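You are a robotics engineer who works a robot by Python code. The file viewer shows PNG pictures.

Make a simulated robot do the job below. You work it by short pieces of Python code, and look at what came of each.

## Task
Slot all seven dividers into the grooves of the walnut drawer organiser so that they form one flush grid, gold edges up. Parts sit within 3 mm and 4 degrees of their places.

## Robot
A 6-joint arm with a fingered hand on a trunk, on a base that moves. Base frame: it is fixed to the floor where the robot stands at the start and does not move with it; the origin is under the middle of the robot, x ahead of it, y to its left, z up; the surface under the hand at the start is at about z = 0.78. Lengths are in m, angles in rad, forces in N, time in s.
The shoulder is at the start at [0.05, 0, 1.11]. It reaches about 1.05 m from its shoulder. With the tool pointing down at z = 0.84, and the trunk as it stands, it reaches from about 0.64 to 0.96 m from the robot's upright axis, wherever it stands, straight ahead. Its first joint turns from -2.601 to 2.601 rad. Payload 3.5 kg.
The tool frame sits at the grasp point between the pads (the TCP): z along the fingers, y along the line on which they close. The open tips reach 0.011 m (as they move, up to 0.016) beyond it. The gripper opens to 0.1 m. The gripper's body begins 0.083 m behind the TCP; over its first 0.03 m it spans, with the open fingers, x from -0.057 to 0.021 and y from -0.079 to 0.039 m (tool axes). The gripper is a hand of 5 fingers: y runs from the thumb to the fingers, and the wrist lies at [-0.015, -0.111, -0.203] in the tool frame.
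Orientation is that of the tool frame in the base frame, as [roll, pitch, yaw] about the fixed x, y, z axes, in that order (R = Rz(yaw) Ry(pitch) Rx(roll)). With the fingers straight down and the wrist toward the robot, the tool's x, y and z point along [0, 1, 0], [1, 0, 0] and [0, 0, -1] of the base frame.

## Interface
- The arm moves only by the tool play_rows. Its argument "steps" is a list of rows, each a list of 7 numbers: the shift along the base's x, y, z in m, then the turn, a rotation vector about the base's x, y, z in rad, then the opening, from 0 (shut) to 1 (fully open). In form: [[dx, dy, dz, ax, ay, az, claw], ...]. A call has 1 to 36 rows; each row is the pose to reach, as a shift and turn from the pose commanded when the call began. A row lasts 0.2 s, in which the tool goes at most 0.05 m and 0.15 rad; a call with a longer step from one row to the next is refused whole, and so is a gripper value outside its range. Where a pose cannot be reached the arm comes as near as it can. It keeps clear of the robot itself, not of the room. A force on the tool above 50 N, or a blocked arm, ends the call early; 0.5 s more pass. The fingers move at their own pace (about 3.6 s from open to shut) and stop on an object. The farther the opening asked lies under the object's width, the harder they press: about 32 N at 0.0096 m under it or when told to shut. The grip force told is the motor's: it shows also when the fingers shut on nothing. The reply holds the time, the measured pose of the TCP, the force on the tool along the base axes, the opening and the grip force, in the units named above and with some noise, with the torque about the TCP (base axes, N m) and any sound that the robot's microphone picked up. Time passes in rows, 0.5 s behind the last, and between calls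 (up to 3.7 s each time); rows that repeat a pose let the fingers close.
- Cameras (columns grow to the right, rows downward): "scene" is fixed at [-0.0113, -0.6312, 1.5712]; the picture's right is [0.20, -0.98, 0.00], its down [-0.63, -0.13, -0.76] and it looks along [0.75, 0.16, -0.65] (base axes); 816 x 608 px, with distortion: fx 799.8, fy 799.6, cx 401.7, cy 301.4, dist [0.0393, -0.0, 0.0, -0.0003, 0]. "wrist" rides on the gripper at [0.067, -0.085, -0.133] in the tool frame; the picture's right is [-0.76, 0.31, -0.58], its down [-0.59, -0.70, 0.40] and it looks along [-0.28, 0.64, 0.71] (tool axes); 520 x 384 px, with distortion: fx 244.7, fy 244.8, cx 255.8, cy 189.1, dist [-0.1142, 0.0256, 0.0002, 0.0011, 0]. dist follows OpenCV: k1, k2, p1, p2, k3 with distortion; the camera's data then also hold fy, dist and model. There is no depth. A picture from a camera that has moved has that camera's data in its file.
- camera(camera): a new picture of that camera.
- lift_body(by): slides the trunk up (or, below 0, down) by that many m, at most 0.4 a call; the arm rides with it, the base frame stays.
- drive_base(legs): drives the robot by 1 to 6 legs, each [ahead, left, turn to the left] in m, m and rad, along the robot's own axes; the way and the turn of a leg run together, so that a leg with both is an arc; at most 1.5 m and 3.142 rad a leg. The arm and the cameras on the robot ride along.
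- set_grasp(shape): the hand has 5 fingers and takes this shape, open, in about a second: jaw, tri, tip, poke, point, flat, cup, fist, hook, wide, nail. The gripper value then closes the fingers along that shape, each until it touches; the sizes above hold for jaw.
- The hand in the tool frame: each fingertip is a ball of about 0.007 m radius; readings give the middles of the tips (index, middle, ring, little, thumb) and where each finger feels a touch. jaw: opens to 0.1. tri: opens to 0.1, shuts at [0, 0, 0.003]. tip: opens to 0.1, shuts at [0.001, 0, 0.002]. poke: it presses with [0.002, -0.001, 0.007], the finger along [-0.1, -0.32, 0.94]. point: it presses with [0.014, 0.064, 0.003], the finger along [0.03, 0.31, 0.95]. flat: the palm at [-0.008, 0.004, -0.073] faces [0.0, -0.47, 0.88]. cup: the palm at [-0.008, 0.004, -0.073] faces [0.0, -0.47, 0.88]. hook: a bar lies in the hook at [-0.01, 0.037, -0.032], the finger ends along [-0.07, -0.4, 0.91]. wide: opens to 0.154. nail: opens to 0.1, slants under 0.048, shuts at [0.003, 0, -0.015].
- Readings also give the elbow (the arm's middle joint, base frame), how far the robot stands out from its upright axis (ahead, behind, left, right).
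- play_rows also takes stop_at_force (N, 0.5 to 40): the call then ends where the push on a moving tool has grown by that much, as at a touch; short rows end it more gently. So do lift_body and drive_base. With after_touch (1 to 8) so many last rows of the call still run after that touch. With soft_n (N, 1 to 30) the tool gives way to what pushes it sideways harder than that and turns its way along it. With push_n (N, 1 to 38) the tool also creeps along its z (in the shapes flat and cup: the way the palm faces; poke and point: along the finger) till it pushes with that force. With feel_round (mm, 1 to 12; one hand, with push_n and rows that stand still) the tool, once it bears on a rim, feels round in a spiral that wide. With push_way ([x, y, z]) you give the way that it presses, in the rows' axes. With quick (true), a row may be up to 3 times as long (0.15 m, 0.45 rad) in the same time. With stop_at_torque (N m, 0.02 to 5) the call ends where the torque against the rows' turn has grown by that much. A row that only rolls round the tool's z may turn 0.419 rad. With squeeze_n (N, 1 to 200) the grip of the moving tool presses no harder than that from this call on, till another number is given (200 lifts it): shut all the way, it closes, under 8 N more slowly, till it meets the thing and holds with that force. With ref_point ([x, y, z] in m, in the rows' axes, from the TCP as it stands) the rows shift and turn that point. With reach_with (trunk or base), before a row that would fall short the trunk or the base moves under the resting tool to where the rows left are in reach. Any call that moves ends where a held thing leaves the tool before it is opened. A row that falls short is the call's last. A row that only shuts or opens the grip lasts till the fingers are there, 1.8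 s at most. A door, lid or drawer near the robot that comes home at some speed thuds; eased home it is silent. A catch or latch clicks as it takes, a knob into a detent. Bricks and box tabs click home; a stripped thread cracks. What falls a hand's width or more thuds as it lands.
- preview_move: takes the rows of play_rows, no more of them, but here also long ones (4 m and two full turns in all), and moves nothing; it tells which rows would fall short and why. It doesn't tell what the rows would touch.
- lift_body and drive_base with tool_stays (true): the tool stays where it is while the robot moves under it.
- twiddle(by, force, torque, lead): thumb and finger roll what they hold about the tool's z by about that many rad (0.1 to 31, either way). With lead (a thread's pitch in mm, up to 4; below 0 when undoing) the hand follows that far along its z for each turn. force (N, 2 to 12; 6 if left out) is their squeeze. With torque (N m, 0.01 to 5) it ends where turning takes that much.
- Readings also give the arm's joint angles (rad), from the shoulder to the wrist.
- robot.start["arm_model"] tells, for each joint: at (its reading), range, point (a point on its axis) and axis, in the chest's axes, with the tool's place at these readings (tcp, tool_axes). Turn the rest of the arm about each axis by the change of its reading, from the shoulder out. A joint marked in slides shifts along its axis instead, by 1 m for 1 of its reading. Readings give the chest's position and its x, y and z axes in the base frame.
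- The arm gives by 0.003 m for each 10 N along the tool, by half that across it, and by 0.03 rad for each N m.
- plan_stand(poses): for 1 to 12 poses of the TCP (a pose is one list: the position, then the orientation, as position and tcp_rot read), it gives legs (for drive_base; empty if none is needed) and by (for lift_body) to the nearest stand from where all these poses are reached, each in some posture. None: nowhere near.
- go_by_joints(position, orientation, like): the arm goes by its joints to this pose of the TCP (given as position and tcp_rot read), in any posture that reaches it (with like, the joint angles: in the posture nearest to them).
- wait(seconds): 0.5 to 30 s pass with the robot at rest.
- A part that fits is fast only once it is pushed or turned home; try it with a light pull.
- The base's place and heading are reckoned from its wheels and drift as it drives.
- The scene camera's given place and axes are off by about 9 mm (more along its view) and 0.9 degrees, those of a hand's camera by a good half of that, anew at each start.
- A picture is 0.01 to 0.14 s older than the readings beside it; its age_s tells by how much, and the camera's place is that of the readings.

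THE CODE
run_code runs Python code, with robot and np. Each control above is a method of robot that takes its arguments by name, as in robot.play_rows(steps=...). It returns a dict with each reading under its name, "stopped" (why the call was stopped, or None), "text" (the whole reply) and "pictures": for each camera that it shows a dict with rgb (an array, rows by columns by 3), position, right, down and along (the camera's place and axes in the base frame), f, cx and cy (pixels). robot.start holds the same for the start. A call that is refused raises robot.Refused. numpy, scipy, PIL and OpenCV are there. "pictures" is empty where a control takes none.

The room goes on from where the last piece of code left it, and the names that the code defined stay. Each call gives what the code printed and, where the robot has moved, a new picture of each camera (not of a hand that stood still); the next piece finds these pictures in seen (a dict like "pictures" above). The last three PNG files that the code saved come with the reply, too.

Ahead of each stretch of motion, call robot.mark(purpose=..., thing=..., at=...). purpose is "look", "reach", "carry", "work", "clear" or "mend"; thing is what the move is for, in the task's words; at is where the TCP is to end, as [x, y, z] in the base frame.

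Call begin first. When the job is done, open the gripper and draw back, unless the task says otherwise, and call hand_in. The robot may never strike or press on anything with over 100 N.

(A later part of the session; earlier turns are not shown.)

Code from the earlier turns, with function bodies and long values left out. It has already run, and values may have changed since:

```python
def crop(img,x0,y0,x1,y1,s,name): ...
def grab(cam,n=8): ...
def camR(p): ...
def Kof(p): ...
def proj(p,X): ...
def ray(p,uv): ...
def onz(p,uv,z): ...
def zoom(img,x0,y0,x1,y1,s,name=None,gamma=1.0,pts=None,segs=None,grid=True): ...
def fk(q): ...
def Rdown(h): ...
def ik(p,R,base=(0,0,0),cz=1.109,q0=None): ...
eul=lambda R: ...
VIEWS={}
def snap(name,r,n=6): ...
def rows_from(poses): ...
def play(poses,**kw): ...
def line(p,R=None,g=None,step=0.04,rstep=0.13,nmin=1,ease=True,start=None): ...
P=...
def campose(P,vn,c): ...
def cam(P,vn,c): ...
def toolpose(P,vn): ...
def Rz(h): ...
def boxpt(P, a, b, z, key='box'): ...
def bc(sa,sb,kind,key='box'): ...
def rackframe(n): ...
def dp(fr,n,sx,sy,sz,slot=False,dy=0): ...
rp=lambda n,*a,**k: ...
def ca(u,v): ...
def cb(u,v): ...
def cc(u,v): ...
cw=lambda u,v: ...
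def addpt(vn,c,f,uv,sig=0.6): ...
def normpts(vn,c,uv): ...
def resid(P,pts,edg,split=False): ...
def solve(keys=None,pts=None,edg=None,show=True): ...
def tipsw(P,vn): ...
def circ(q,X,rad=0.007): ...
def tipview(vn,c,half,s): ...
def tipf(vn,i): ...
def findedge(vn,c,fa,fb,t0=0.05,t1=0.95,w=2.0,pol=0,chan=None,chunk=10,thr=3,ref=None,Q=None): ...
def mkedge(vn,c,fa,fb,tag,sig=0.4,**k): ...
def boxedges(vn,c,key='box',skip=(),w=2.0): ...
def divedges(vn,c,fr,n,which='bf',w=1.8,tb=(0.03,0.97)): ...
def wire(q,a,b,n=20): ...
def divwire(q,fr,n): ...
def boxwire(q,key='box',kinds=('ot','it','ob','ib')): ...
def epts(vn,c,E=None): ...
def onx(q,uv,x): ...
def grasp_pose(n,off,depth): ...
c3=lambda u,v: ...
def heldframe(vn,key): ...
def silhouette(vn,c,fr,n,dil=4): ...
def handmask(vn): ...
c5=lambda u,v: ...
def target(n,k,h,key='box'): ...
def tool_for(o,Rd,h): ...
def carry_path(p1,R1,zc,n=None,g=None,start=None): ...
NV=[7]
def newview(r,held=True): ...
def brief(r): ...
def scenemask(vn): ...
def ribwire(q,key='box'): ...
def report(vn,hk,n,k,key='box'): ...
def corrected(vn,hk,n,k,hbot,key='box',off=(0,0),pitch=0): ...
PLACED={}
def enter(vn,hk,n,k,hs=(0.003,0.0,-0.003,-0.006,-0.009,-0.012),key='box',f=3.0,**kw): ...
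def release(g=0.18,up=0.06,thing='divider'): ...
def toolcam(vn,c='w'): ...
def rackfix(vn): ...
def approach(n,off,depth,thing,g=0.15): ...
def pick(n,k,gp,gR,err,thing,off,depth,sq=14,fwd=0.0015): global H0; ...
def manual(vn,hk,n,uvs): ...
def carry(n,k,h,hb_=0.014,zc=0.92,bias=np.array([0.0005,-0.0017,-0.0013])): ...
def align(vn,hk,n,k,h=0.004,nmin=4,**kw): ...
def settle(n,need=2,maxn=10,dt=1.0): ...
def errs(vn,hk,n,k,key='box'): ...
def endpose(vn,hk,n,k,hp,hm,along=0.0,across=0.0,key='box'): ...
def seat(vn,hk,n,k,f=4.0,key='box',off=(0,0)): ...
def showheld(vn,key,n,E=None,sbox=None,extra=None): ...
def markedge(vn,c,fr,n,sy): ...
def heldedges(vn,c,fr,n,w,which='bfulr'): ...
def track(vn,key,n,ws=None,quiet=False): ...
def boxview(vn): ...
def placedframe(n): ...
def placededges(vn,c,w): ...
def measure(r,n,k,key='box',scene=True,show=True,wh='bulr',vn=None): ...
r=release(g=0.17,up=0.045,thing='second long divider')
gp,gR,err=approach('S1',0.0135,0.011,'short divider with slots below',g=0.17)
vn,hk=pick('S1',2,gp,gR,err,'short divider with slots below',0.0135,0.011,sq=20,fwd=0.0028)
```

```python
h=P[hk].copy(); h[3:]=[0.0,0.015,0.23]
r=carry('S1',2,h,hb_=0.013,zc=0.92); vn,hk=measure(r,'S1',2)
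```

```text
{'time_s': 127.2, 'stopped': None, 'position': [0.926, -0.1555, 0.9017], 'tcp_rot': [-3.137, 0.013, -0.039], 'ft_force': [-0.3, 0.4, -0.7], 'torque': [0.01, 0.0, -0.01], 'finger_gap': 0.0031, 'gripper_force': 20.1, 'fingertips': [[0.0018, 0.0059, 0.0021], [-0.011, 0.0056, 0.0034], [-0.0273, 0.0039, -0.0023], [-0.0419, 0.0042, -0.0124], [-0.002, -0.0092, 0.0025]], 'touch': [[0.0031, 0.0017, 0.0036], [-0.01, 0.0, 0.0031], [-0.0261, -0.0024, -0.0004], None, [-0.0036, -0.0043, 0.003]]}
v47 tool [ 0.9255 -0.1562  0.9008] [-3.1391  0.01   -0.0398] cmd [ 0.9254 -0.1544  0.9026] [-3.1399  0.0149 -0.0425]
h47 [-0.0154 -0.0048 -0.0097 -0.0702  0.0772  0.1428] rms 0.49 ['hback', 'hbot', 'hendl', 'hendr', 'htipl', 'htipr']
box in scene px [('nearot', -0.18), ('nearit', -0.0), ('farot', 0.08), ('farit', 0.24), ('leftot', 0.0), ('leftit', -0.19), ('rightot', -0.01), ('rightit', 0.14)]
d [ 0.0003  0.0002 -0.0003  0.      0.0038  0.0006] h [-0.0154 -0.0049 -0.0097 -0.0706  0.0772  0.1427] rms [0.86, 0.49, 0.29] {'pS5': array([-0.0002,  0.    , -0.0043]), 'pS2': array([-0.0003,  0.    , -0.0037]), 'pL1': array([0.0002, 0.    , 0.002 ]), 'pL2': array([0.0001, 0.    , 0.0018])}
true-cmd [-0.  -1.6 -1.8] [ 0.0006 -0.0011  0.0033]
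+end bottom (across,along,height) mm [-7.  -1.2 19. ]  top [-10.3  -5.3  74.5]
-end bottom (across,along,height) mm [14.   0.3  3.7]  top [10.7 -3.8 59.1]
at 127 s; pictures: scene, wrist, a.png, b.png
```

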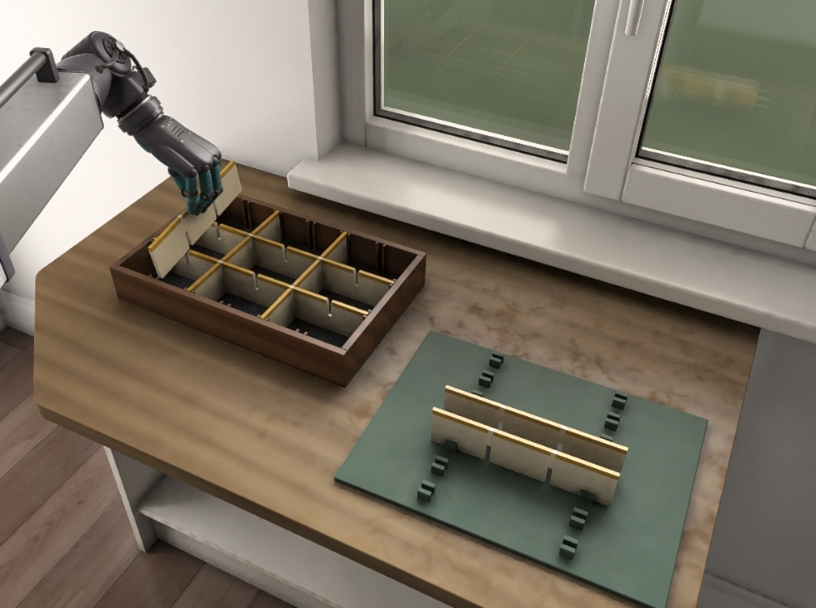

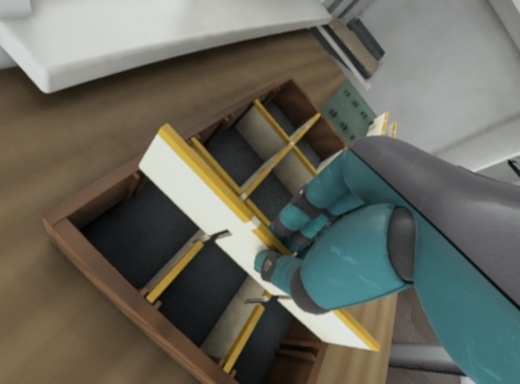

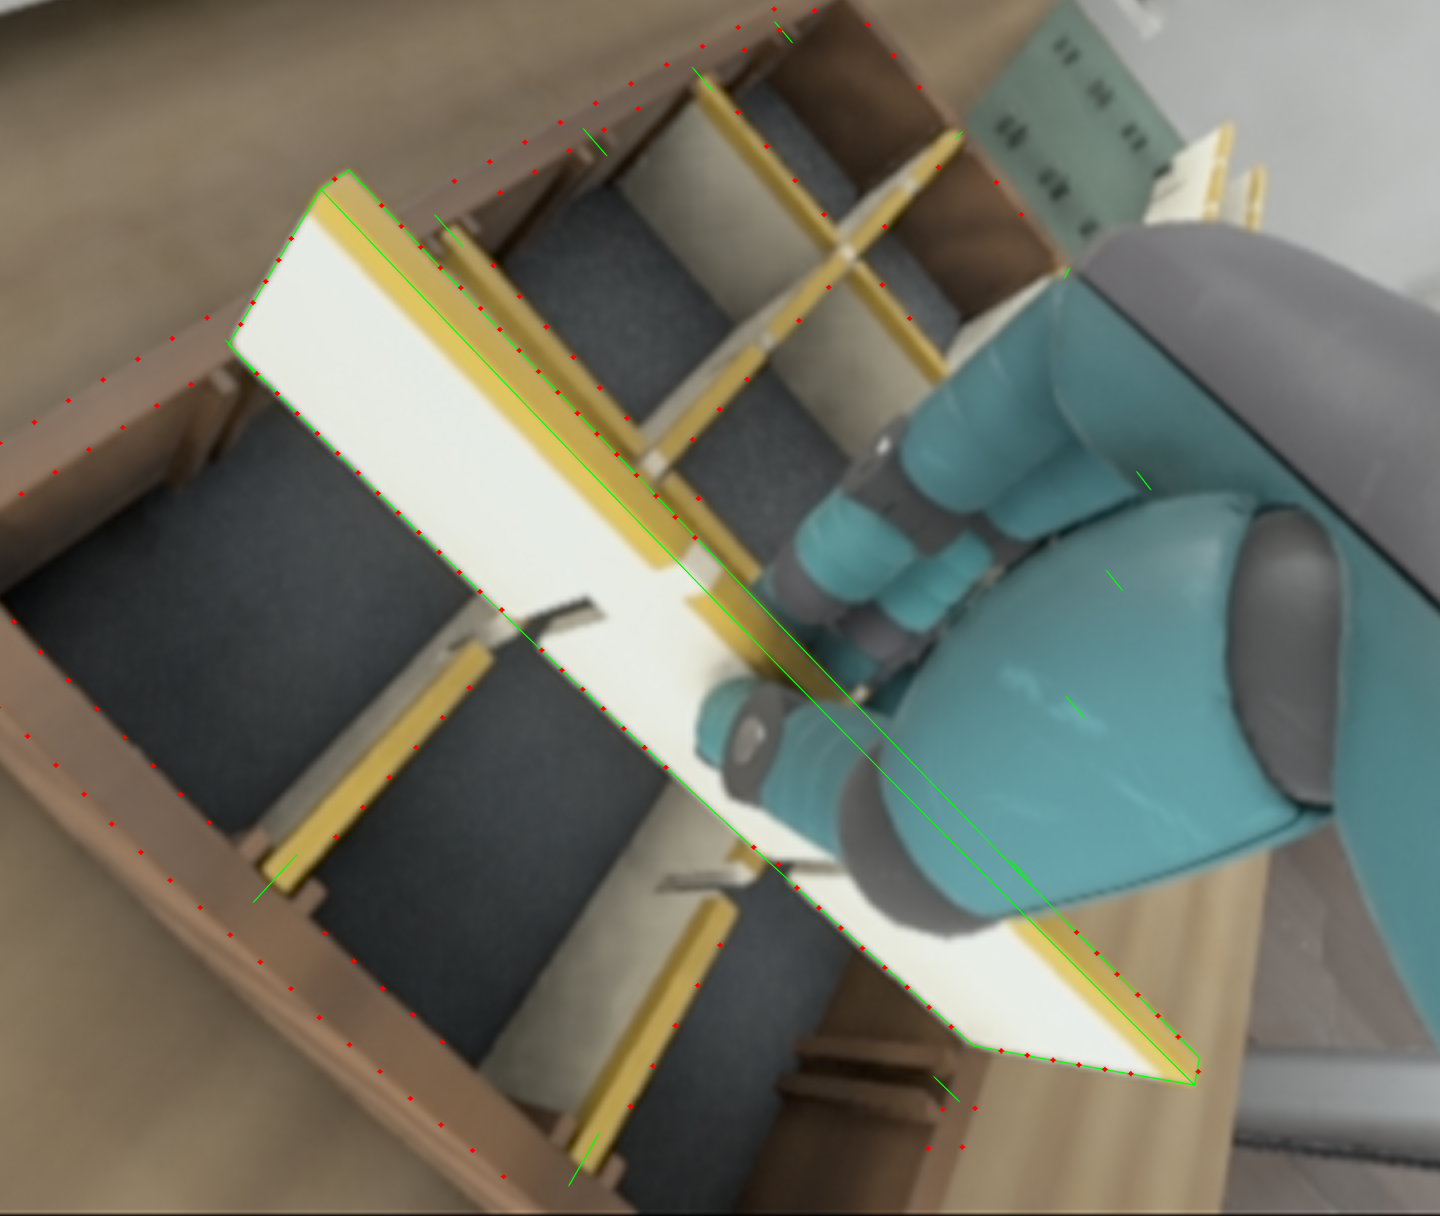

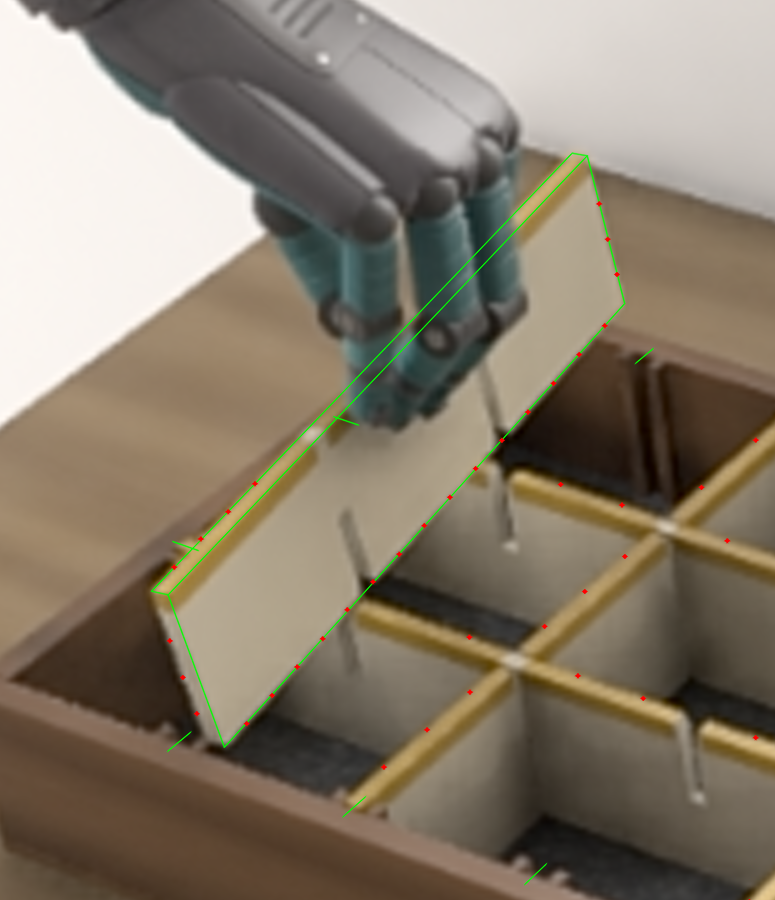

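```python
print(r['joint angles'])
ps=[endpose(vn,hk,'S1',2,hp,hm,0.0012) for hp,hm in ((.015,.004),(.012,.002),(.009,-.001),(.006,-.007))]
pv=robot.preview_move(steps=rows_from(ps+[endpose(vn,hk,'S1',2,-.056,-.056)]))['text']; print(pv); assert pv.startswith('every row')
r=play(ps); brief(r); print(r['joint angles']); vn,hk=measure(r,'S1',2)
```

```text
[-0.129, 1.564, 0.0, 0.264, -0.634, -1.676, 1.702]
every row is in reach
fingertips at the last pose, as now bent (base frame): [[0.931, -0.163, 0.832], [0.918, -0.16, 0.831], [0.903, -0.157, 0.837], [0.888, -0.156, 0.848], [0.929, -0.148, 0.831]]
{'time_s': 128.5, 'stopped': None, 'position': [0.9273, -0.1572, 0.8908], 'tcp_rot': [-3.072, 0.019, -0.135], 'ft_force': [1.1, -1.2, -0.7], 'torque': [-0.01, -0.02, 0.01], 'finger_gap': 0.003, 'gripper_force': 20.2, 'fingertips': [[0.0018, 0.0059, 0.0021], [-0.011, 0.0056, 0.0034], [-0.0273, 0.0039, -0.0023], [-0.0419, 0.0042, -0.0124], [-0.002, -0.0092, 0.0025]], 'touch': [[0.0032, 0.0013, 0.0013], [-0.0111, 0.0, 0.0023], [-0.0257, -0.0021, -0.0012], None, [-0.0022, -0.0038, 0.003]]}
[-0.108, 1.559, 0.0, 0.274, -0.559, -1.707, 1.77]
v48 tool [ 0.9283 -0.1571  0.8912] [-3.0714  0.018  -0.1332] cmd [ 0.9274 -0.1555  0.8906] [-3.0746  0.0162 -0.1306]
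h48 [-0.0151 -0.0048 -0.0096 -0.0722  0.0732  0.142 ] rms 0.63 ['hback', 'hbot', 'hendl', 'hendr', 'htipl', 'htipr']
box in scene px [('nearot', -0.19), ('nearit', 0.0), ('farot', 0.07), ('farit', 0.25), ('leftot', -0.0), ('leftit', -0.15), ('rightot', -0.01), ('rightit', 0.14)]
d [-0.0011  0.0004 -0.0026 -0.0013  0.0032  0.0025] h [-0.0152 -0.005  -0.0098 -0.0741  0.0733  0.1416] rms [2.33, 0.66, 0.58] {'pS5': array([-0.0001,  0.    , -0.0047]), 'pS2': array([-0.0002,  0.    , -0.0036]), 'pL1': array([0.0001, 0.    , 0.003 ]), 'pL2': array([0.0002, 0.    , 0.0036])}
true-cmd [-0.5 -1.6 -1.6] [ 0.0021  0.0045 -0.0002]
+end bottom (across,along,height) mm [0.3 0.4 5.3]  top [ 0.1 -2.3 61. ]
-end bottom (across,along,height) mm [-0.2  0.6 -5.5]  top [-0.4 -2.  50.1]
at 129 s; pictures: scene, wrist, a.png, b.png
```

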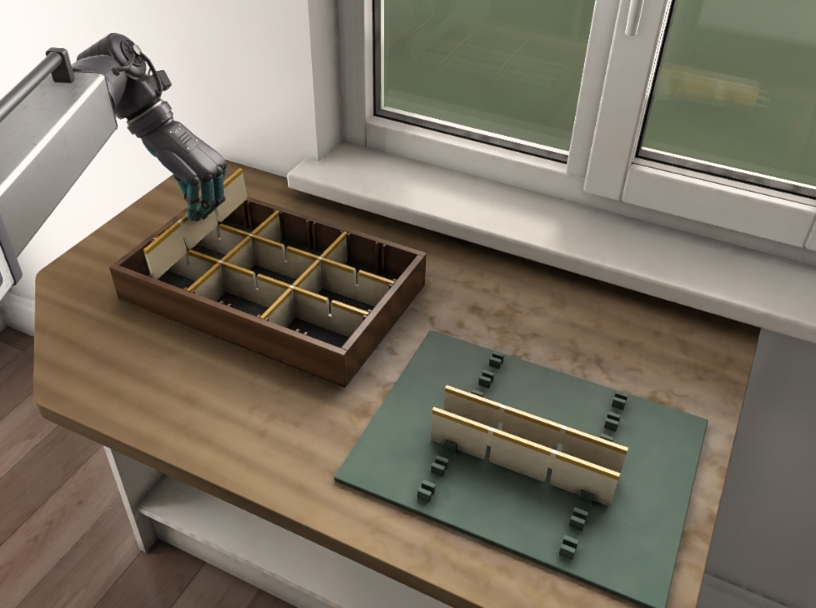

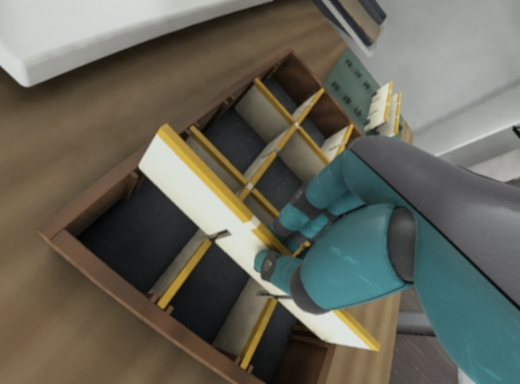

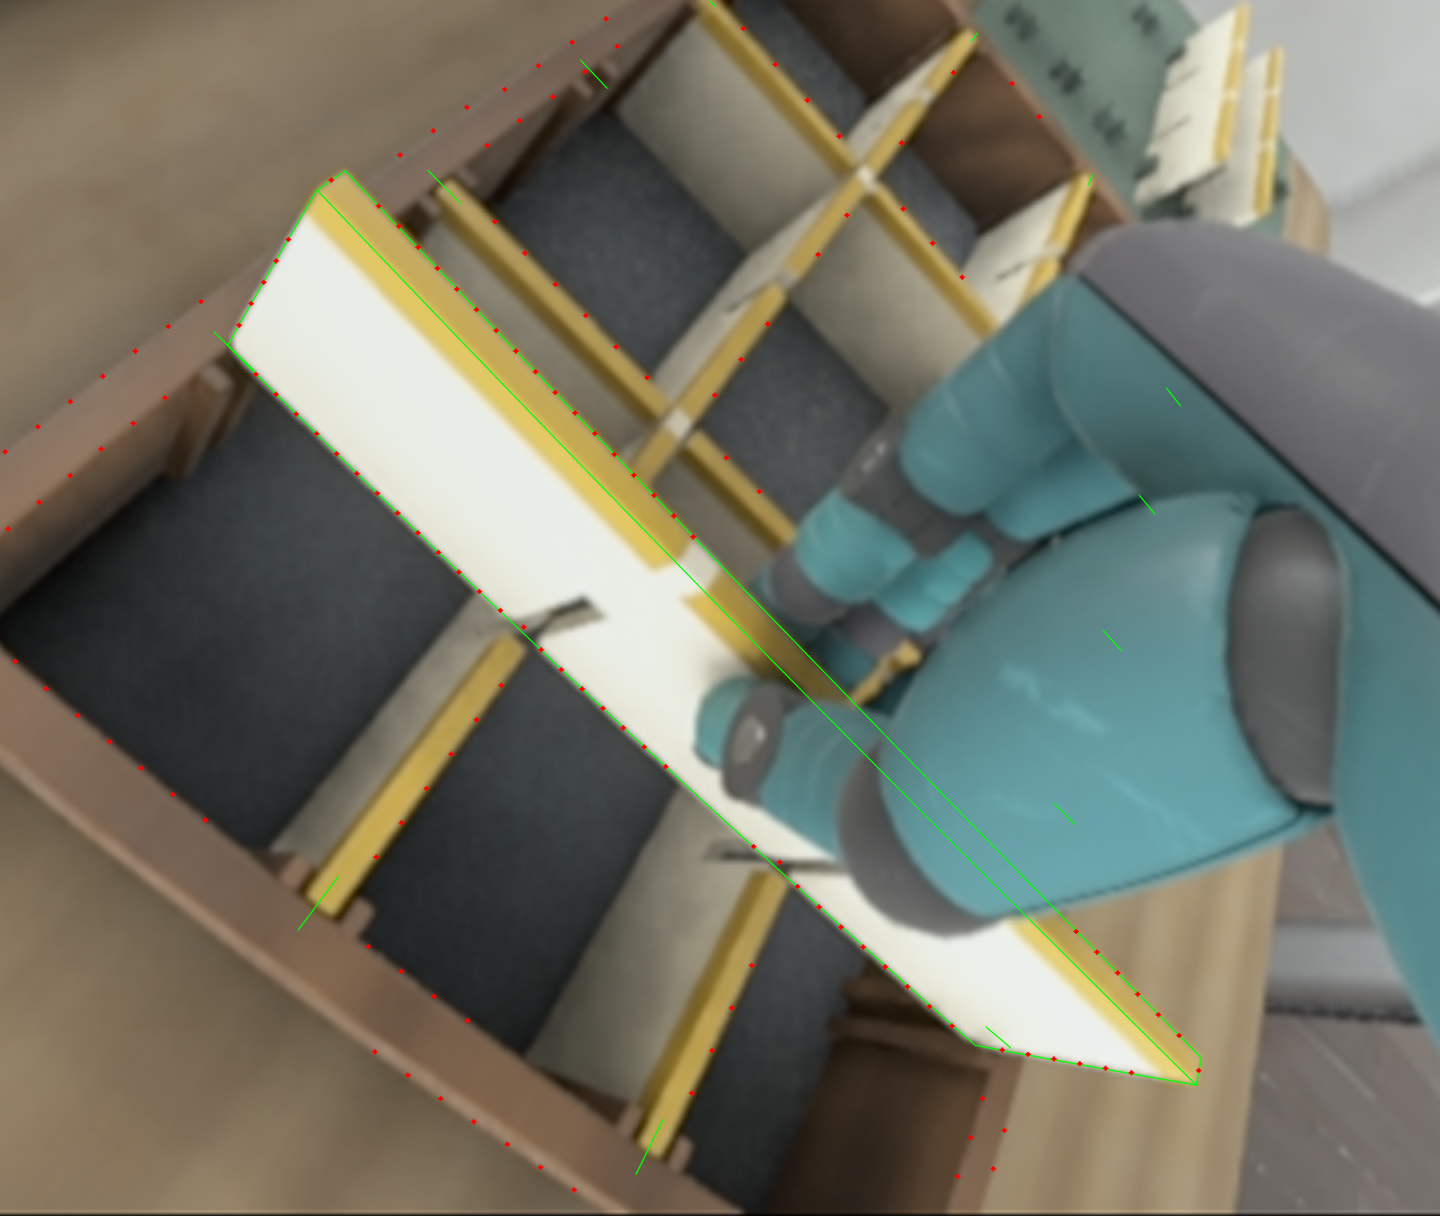

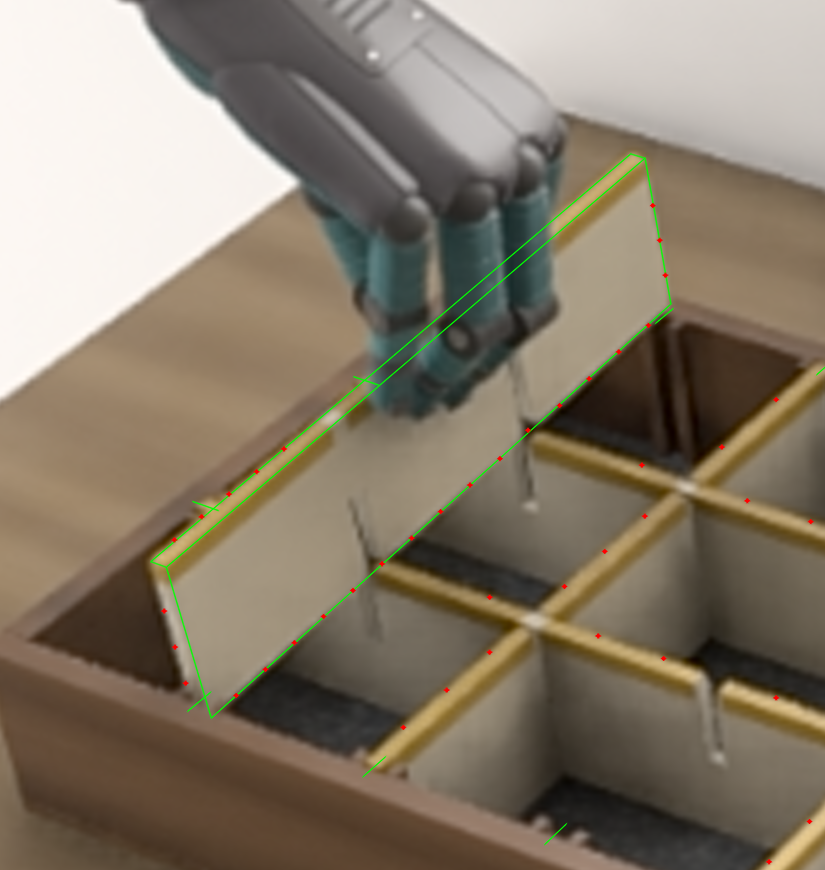

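```python
_boxedges=boxedges
def boxedges(vn,c,key='box',skip=(),w=2.0):
    skip=tuple(skip)
    if c=='w':
        loc=Rz(P[key][2]).T@(campose(P,vn,c)[0]-boxpt(P,0,0,0,key)); ha,hb_=P['bdim'][:2]
        for nm,d in (('near',-loc[0]-ha),('far',loc[0]-ha),('left',loc[1]-hb_),('right',-loc[1]-hb_)):
            if -0.002<d<0.03: skip+=(nm+'ot',)
    return _boxedges(vn,c,key,skip,w)
P['d'+vn]=np.zeros(6); vn,hk=measure(r,'S1',2,vn=vn,show=False)
A=VIEWS[vn]['E']; print([(e[1],e[6],len(x),float((x.mean()*e[5]).round(2))) for e,x in zip(A,resid(P,[],A,True))])
```

```text
h48 [-0.0151 -0.0048 -0.0096 -0.0723  0.0733  0.1419] rms 0.63 ['hback', 'hbot', 'hendl', 'hendr', 'htipl', 'htipr']
box in scene px [('nearot', -0.19), ('nearit', 0.0), ('farot', 0.07), ('farit', 0.25), ('leftot', -0.0), ('leftit', -0.15), ('rightot', -0.01), ('rightit', 0.14)]
d [-0.001   0.0007 -0.0024 -0.0018  0.0024  0.0004] h [-0.0151 -0.0048 -0.0095 -0.0725  0.0728  0.1422] rms [0.83, 0.63, 0.41] {'pS5': array([-0.0002,  0.    , -0.0045]), 'pS2': array([-0.0003,  0.    , -0.0034]), 'pL1': array([0.0001, 0.    , 0.0028]), 'pL2': array([0.0001, 0.    , 0.0026])}
true-cmd [-0.4 -1.1 -1.5] [ 0.0017  0.0036 -0.0022]
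+end bottom (across,along,height) mm [0.3 0.4 5.1]  top [ 0.1 -2.2 60.8]
-end bottom (across,along,height) mm [-0.8  0.7 -5.7]  top [-0.9 -2.  49.9]
[('w', 'nearot', 2, -0.06), ('w', 'nearit', 3, -0.1), ('w', 'farot', 23, 0.46), ('w', 'farit', 14, -0.46), ('w', 'leftit', 12, -0.09), ('w', 'rightit', 5, -0.4), ('w', 'pS5', 8, 0.15), ('w', 'pS2', 7, 0.3), ('w', 'pL1', 4, -0.06), ('w', 'pL2', 13, -0.06), ('s', 'pS5', 8, -0.28), ('s', 'pS2', 8, -0.27), ('s', 'pL1', 9, 0.12), ('s', 'pL2', 9, 0.16), ('w', 'hback', 17, -0.02), ('w', 'hbot', 20, -0.0), ('w', 'hback', 6, 0.03), ('w', 'hbot', 11, -0.04), ('w', 'hendl', 5, 0.01), ('w', 'htipl', 1, 0.09), ('w', 'hendr', 6, 0.06), ('w', 'htipr', 1, -0.33), ('s', 'hbot', 7, -0.01), ('s', 'hback', 5, 0.07), ('s', 'hbot', 7, -0.08), ('s', 'hendl', 3, 0.09), ('s', 'hendr', 3, 0.07)]
at 129 s; pictures: none, as the robot has not moved
```

```python
ps=[endpose(vn,hk,'S1',2,hp,hm,al) for hp,hm,al in ((.002,-.007,-.0003),(-.002,-.008,-.0003),(-.008,-.010,-.0002),(-.014,-.014,0))]
r=play(ps,stop_at_force=4); brief(r); vn,hk=measure(r,'S1',2)
```

```text
{'time_s': 129.8, 'stopped': None, 'position': [0.9307, -0.156, 0.8752], 'tcp_rot': [-3.062, 0.061, -0.124], 'ft_force': [-0.7, 0.5, -1.2], 'torque': [0.0, 0.0, -0.01], 'finger_gap': 0.003, 'gripper_force': 20.3, 'fingertips': [[0.0018, 0.0059, 0.0021], [-0.011, 0.0056, 0.0034], [-0.0273, 0.0039, -0.0023], [-0.0419, 0.0042, -0.0124], [-0.002, -0.0092, 0.0025]], 'touch': [[0.0024, 0.0015, 0.0022], [-0.0113, -0.0004, 0.0032], [-0.0259, -0.0029, -0.001], None, [-0.0018, -0.0047, 0.0027]]}
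v49 tool [ 0.9307 -0.1585  0.8745] [-3.0625  0.0594 -0.1239] cmd [ 0.9289 -0.1562  0.8762] [-3.0652  0.0635 -0.1255]
h49 [-0.015  -0.0044 -0.0093 -0.0682  0.0638  0.1468] rms 0.85 ['hback', 'hbot', 'hendl', 'hendr', 'htipl', 'htipr']
box in scene px [('nearot', -0.19), ('nearit', 0.0), ('farot', -0.12), ('farit', 0.25), ('leftot', 0.0), ('leftit', -0.15), ('rightot', -0.01), ('rightit', 0.15)]
d [-0.0006  0.0009 -0.0008 -0.0023  0.0051 -0.0008] h [-0.0153 -0.0049 -0.0098 -0.0716  0.0686  0.1434] rms [1.32, 0.9, 0.89] {'pS5': array([-0.0003,  0.    , -0.004 ]), 'pS2': array([-0.0002,  0.    , -0.0041]), 'pL1': array([0.0005, 0.    , 0.0021]), 'pL2': array([0.0002, 0.    , 0.0012])}
true-cmd [ 0.5 -1.6 -1.9] [-0.0001  0.0007  0.0007]
+end bottom (across,along,height) mm [ -0.    0.7 -14.3]  top [-0.1  0.8 41.4]
-end bottom (across,along,height) mm [  0.4   0.7 -14. ]  top [ 0.4  0.8 41.7]
at 130 s; pictures: scene, wrist, a.png, b.png
```

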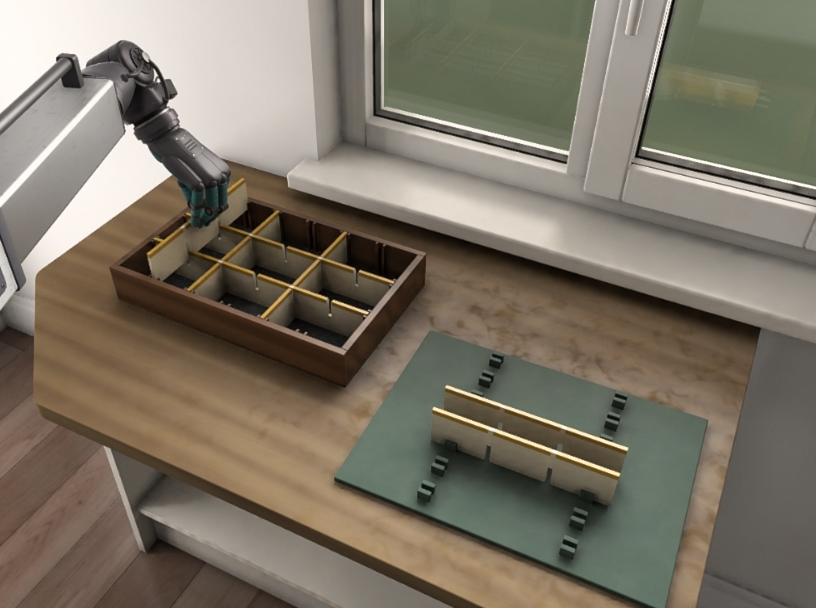

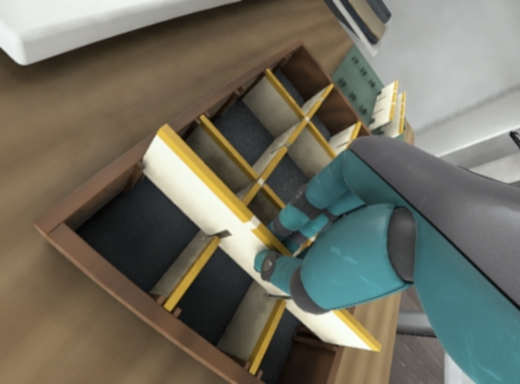

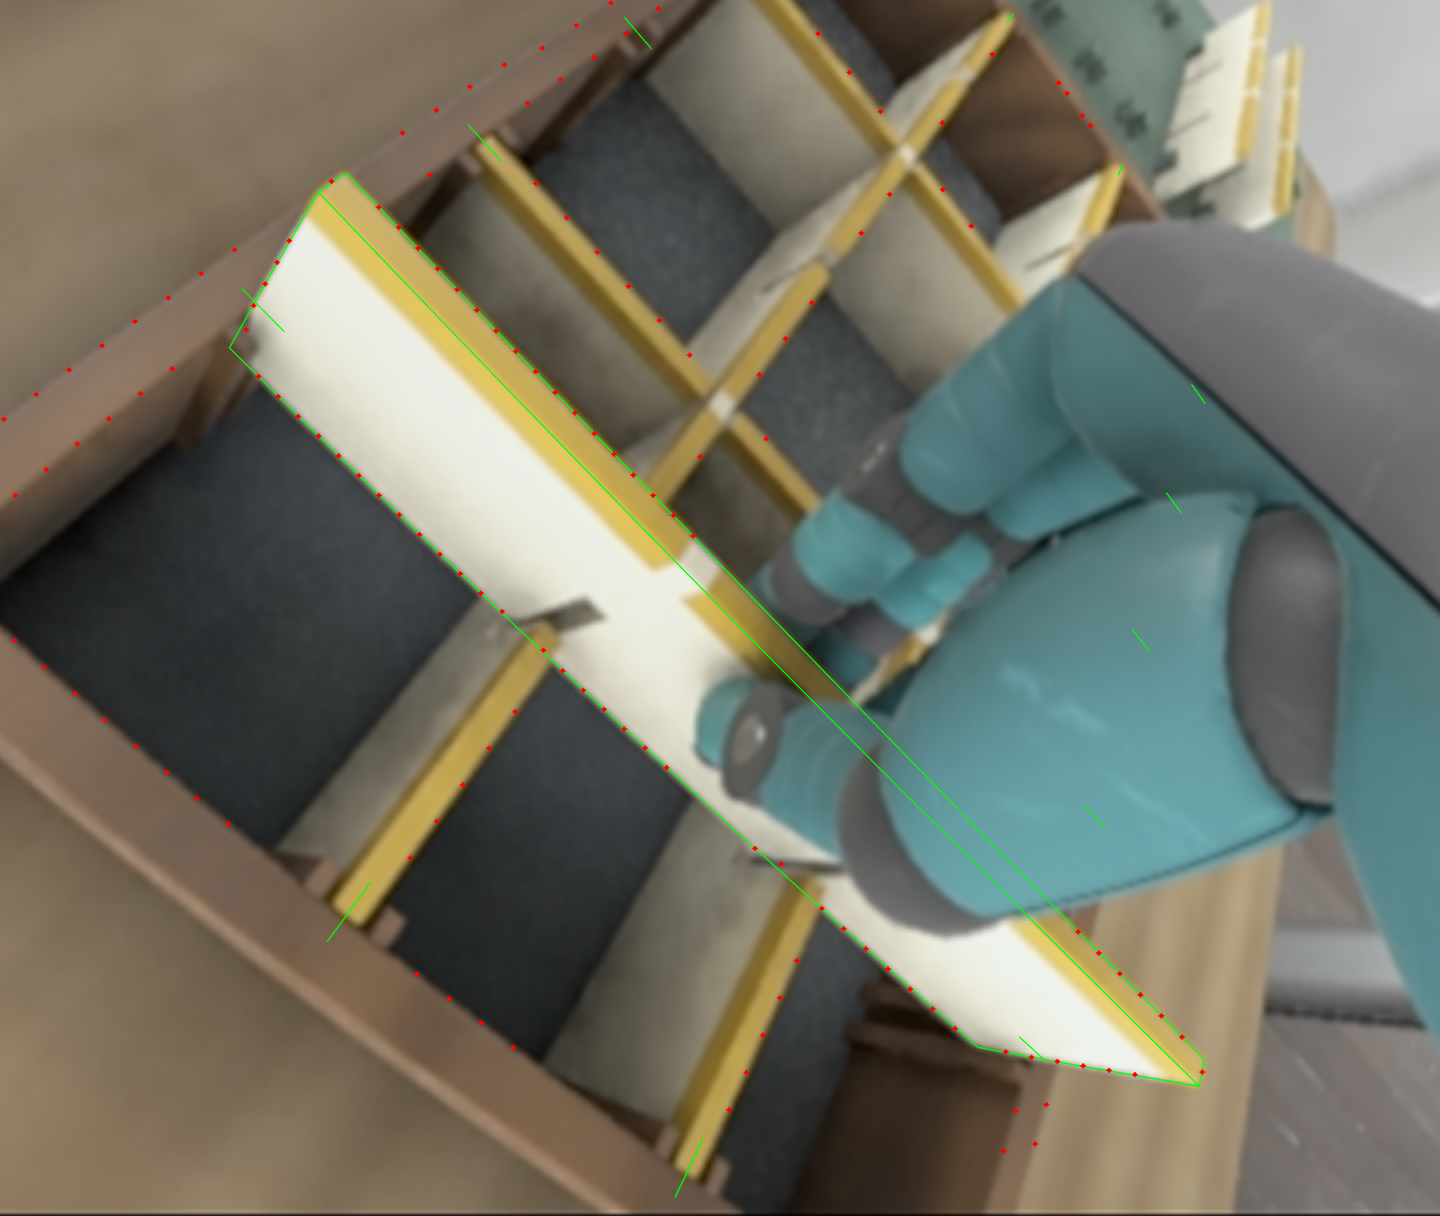

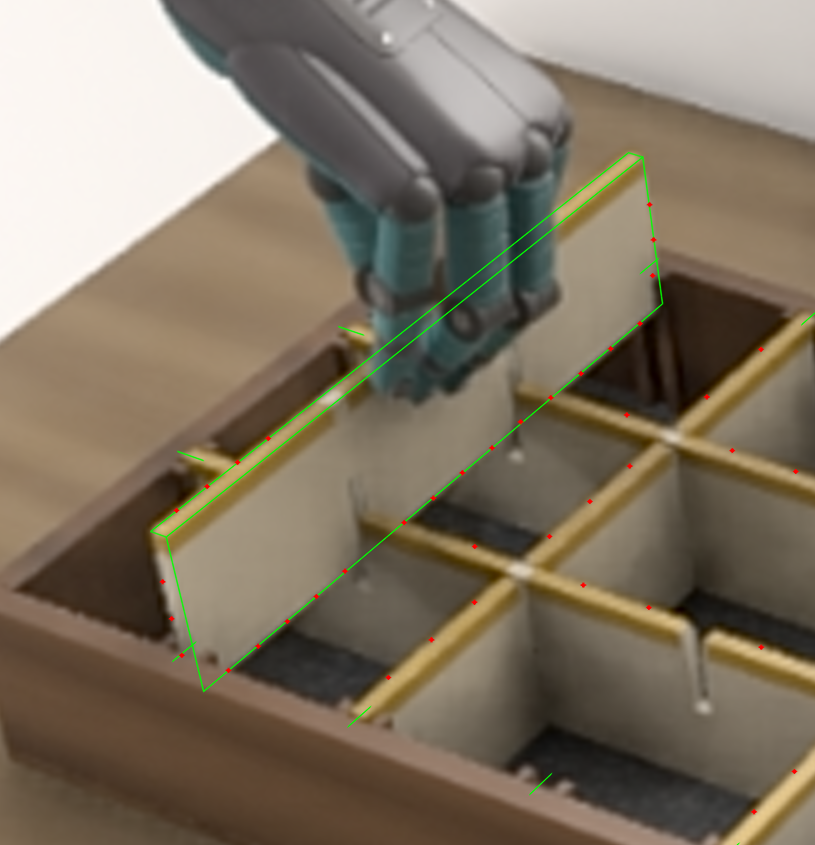

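```python
vn,hk=seat(vn,hk,'S1',2,f=5.0,off=(0,0.0002))
```

```text
STOPPED stopped in row 9: the force on the tool changed by as much as was asked; the commanded pose now lies on the row's line, as far along as the tool got
{'time_s': 132.9, 'stopped': "stopped in row 9: the force on the tool changed by as much as was asked; the commanded pose now lies on the row's line, as far along as the tool got", 'position': [0.9292, -0.1579, 0.833], 'tcp_rot': [-3.062, 0.061, -0.122], 'ft_force': [-0.1, 1.2, 1.4], 'torque': [-0.03, 0.01, 0.01], 'finger_gap': 0.003, 'gripper_force': 19.9, 'fingertips': [[0.0018, 0.0059, 0.0021], [-0.011, 0.0056, 0.0034], [-0.0283, 0.0029, -0.0009], [-0.0419, 0.0042, -0.0124], [0.0007, -0.0087, 0.0032]], 'touch': [[0.0031, 0.0024, 0.0024], [-0.0101, 0.0, 0.0027], [-0.0272, -0.0028, -0.001], None, [-0.0005, -0.0039, 0.003]]}
>> ["stopped in row 9: the force on the tool changed by as much as was asked; the commanded pose now lies on the row's line, as far along as the tool got"]
v50 tool [ 0.9286 -0.1587  0.8343] [-3.0626  0.0605 -0.1261] cmd [ 0.9284 -0.156   0.8338] [-3.065   0.0625 -0.1273]
+end bottom (across,along,height) mm [  1.    0.2 -53.9]  top [1.2 0.1 1.8]
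-end bottom (across,along,height) mm [  1.1   0.2 -54.4]  top [1.3 0.1 1.2]
at 133 s; pictures: scene, wrist, a.png, b.png
```

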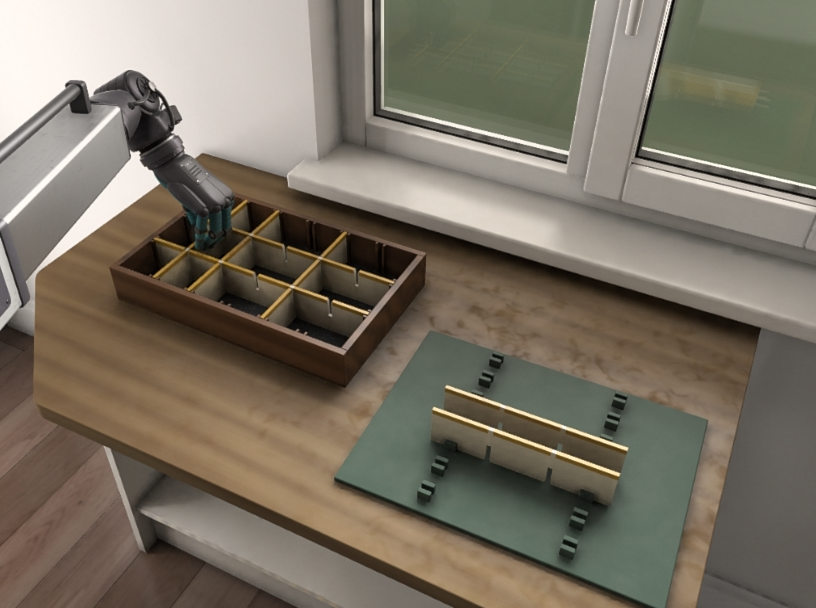

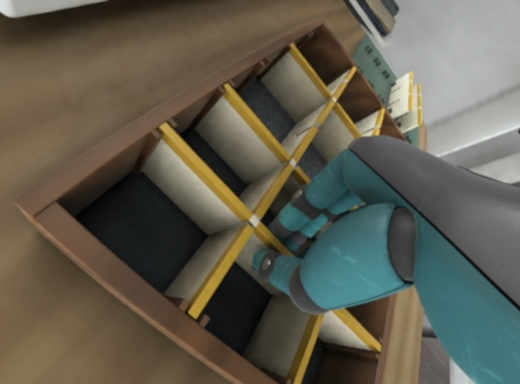

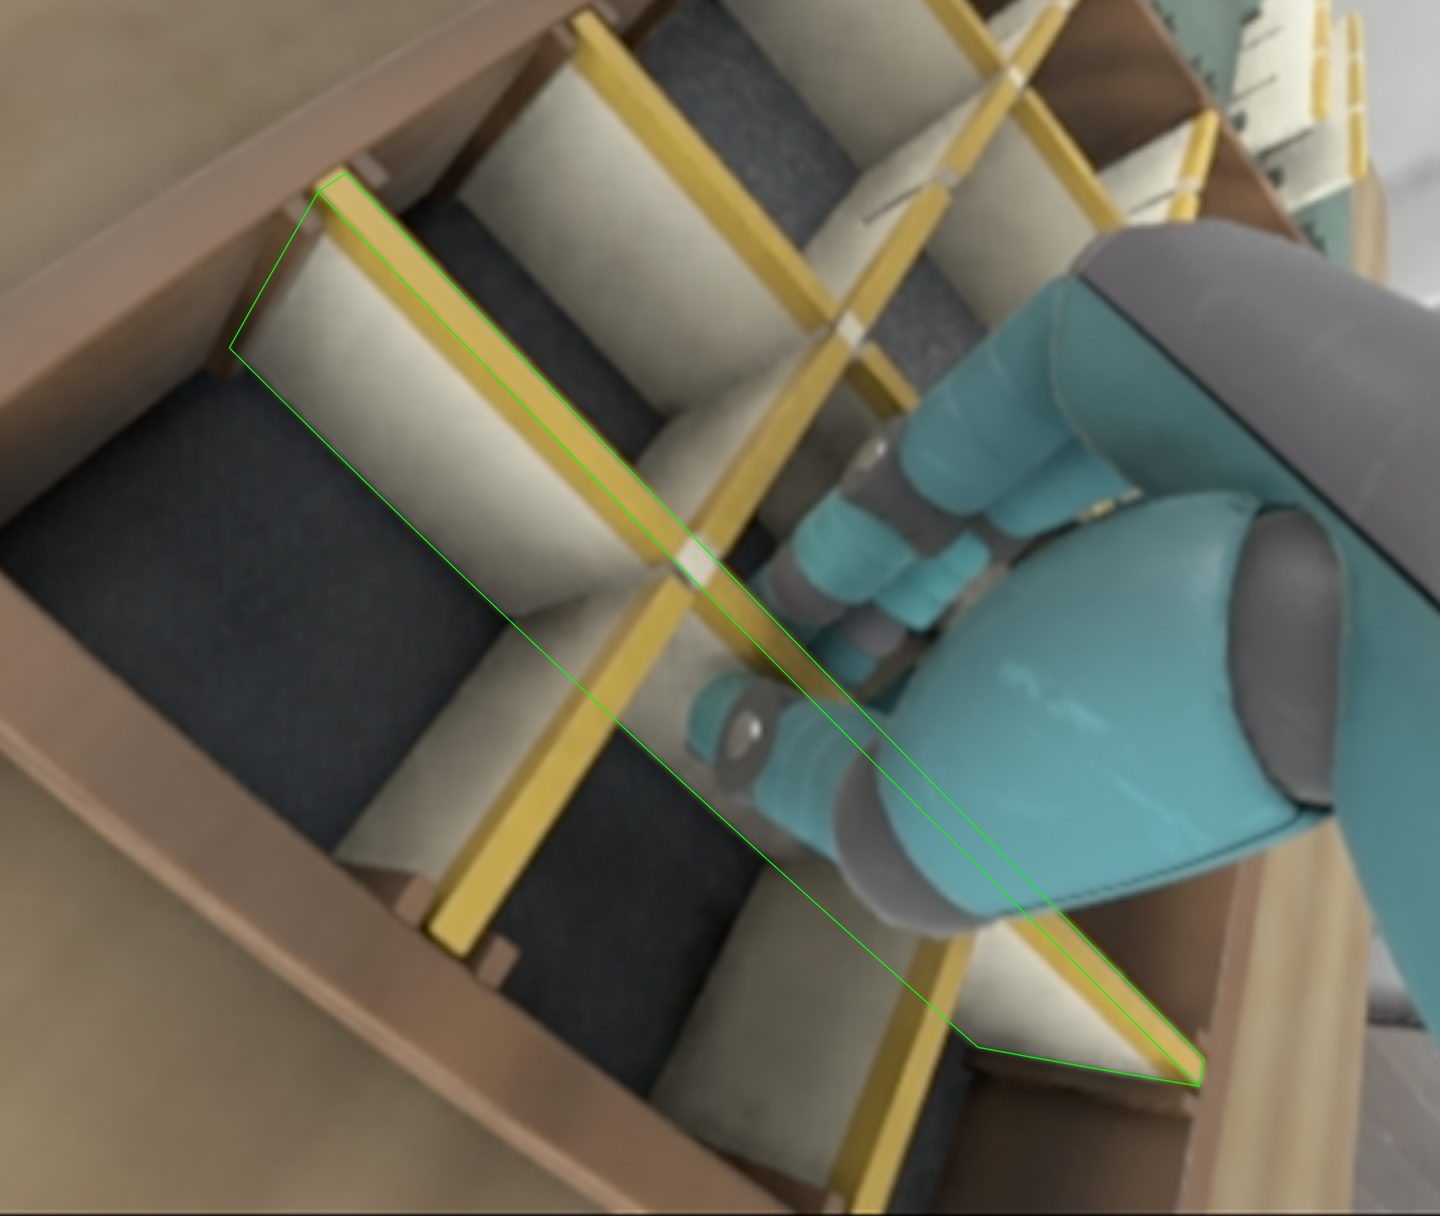

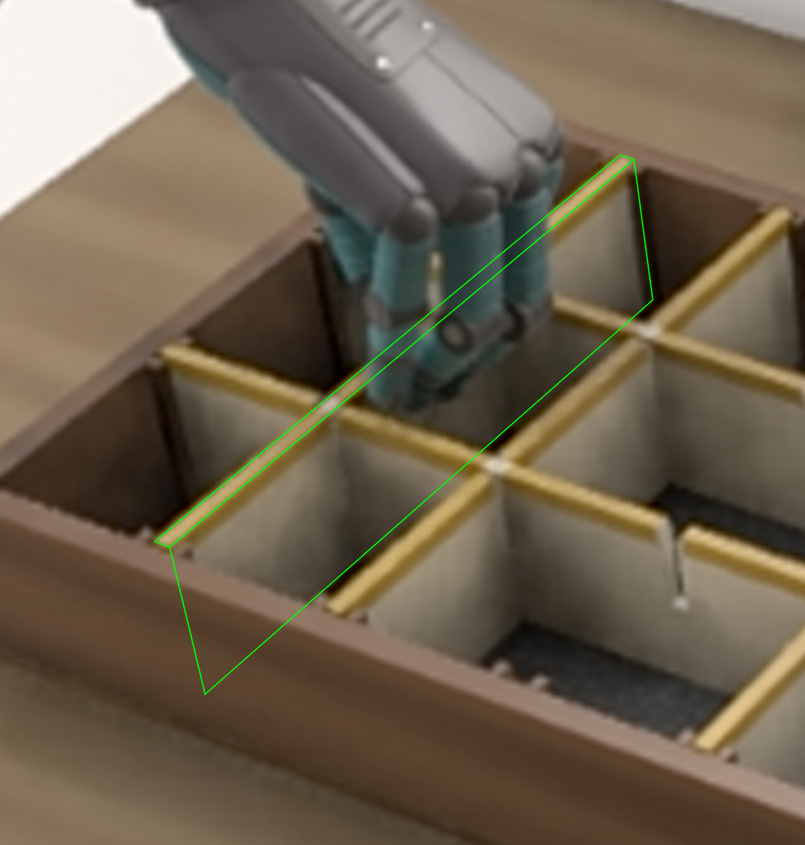

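```python
PLACED['S1']=2
r=release(g=0.17,up=0.045,thing='short divider with slots below')
assert 'touch' not in r
gp,gR,err=approach('S3',0.0135,0.011,'second short divider with slots below',g=0.17)
boxview('v%d'%NV[0])
```

```text
{'time_s': 135.1, 'stopped': None, 'position': [0.9281, -0.1572, 0.8793], 'tcp_rot': [-3.062, 0.061, -0.124], 'ft_force': [-0.2, -0.4, 0.4], 'torque': [0.0, -0.01, 0.01], 'finger_gap': 0.0193, 'gripper_force': 0.1, 'fingertips': [[0.0051, 0.0167, 0.0039], [-0.0109, 0.0162, 0.0035], [-0.028, 0.016, -0.0007], [-0.0419, 0.0181, -0.0118], [-0.0003, -0.0177, 0.0027]]}
{'time_s': 140.1, 'stopped': None, 'position': [0.62, -0.6532, 0.87], 'tcp_rot': [3.141, 0.0, 1.329], 'ft_force': [-0.1, -0.1, -0.1], 'torque': [-0.04, -0.01, 0.03], 'finger_gap': 0.0193, 'gripper_force': 0.1, 'fingertips': [[0.0051, 0.0167, 0.0039], [-0.0109, 0.0162, 0.0035], [-0.028, 0.016, -0.0007], [-0.0419, 0.0181, -0.0118], [-0.0003, -0.0177, 0.0027]]}
v51 tool [ 0.6202 -0.6523  0.8696] [3.139  0.0003 1.3306] cmd [ 0.6191 -0.6514  0.8689] [-3.1416 -0.      1.332 ]
rms 0.22 true-cmd [ 0.9 -1.8  0.6] [-0.0009 -0.0026 -0.0022]
at 140 s; pictures: scene, wrist, a.png, b.png
```

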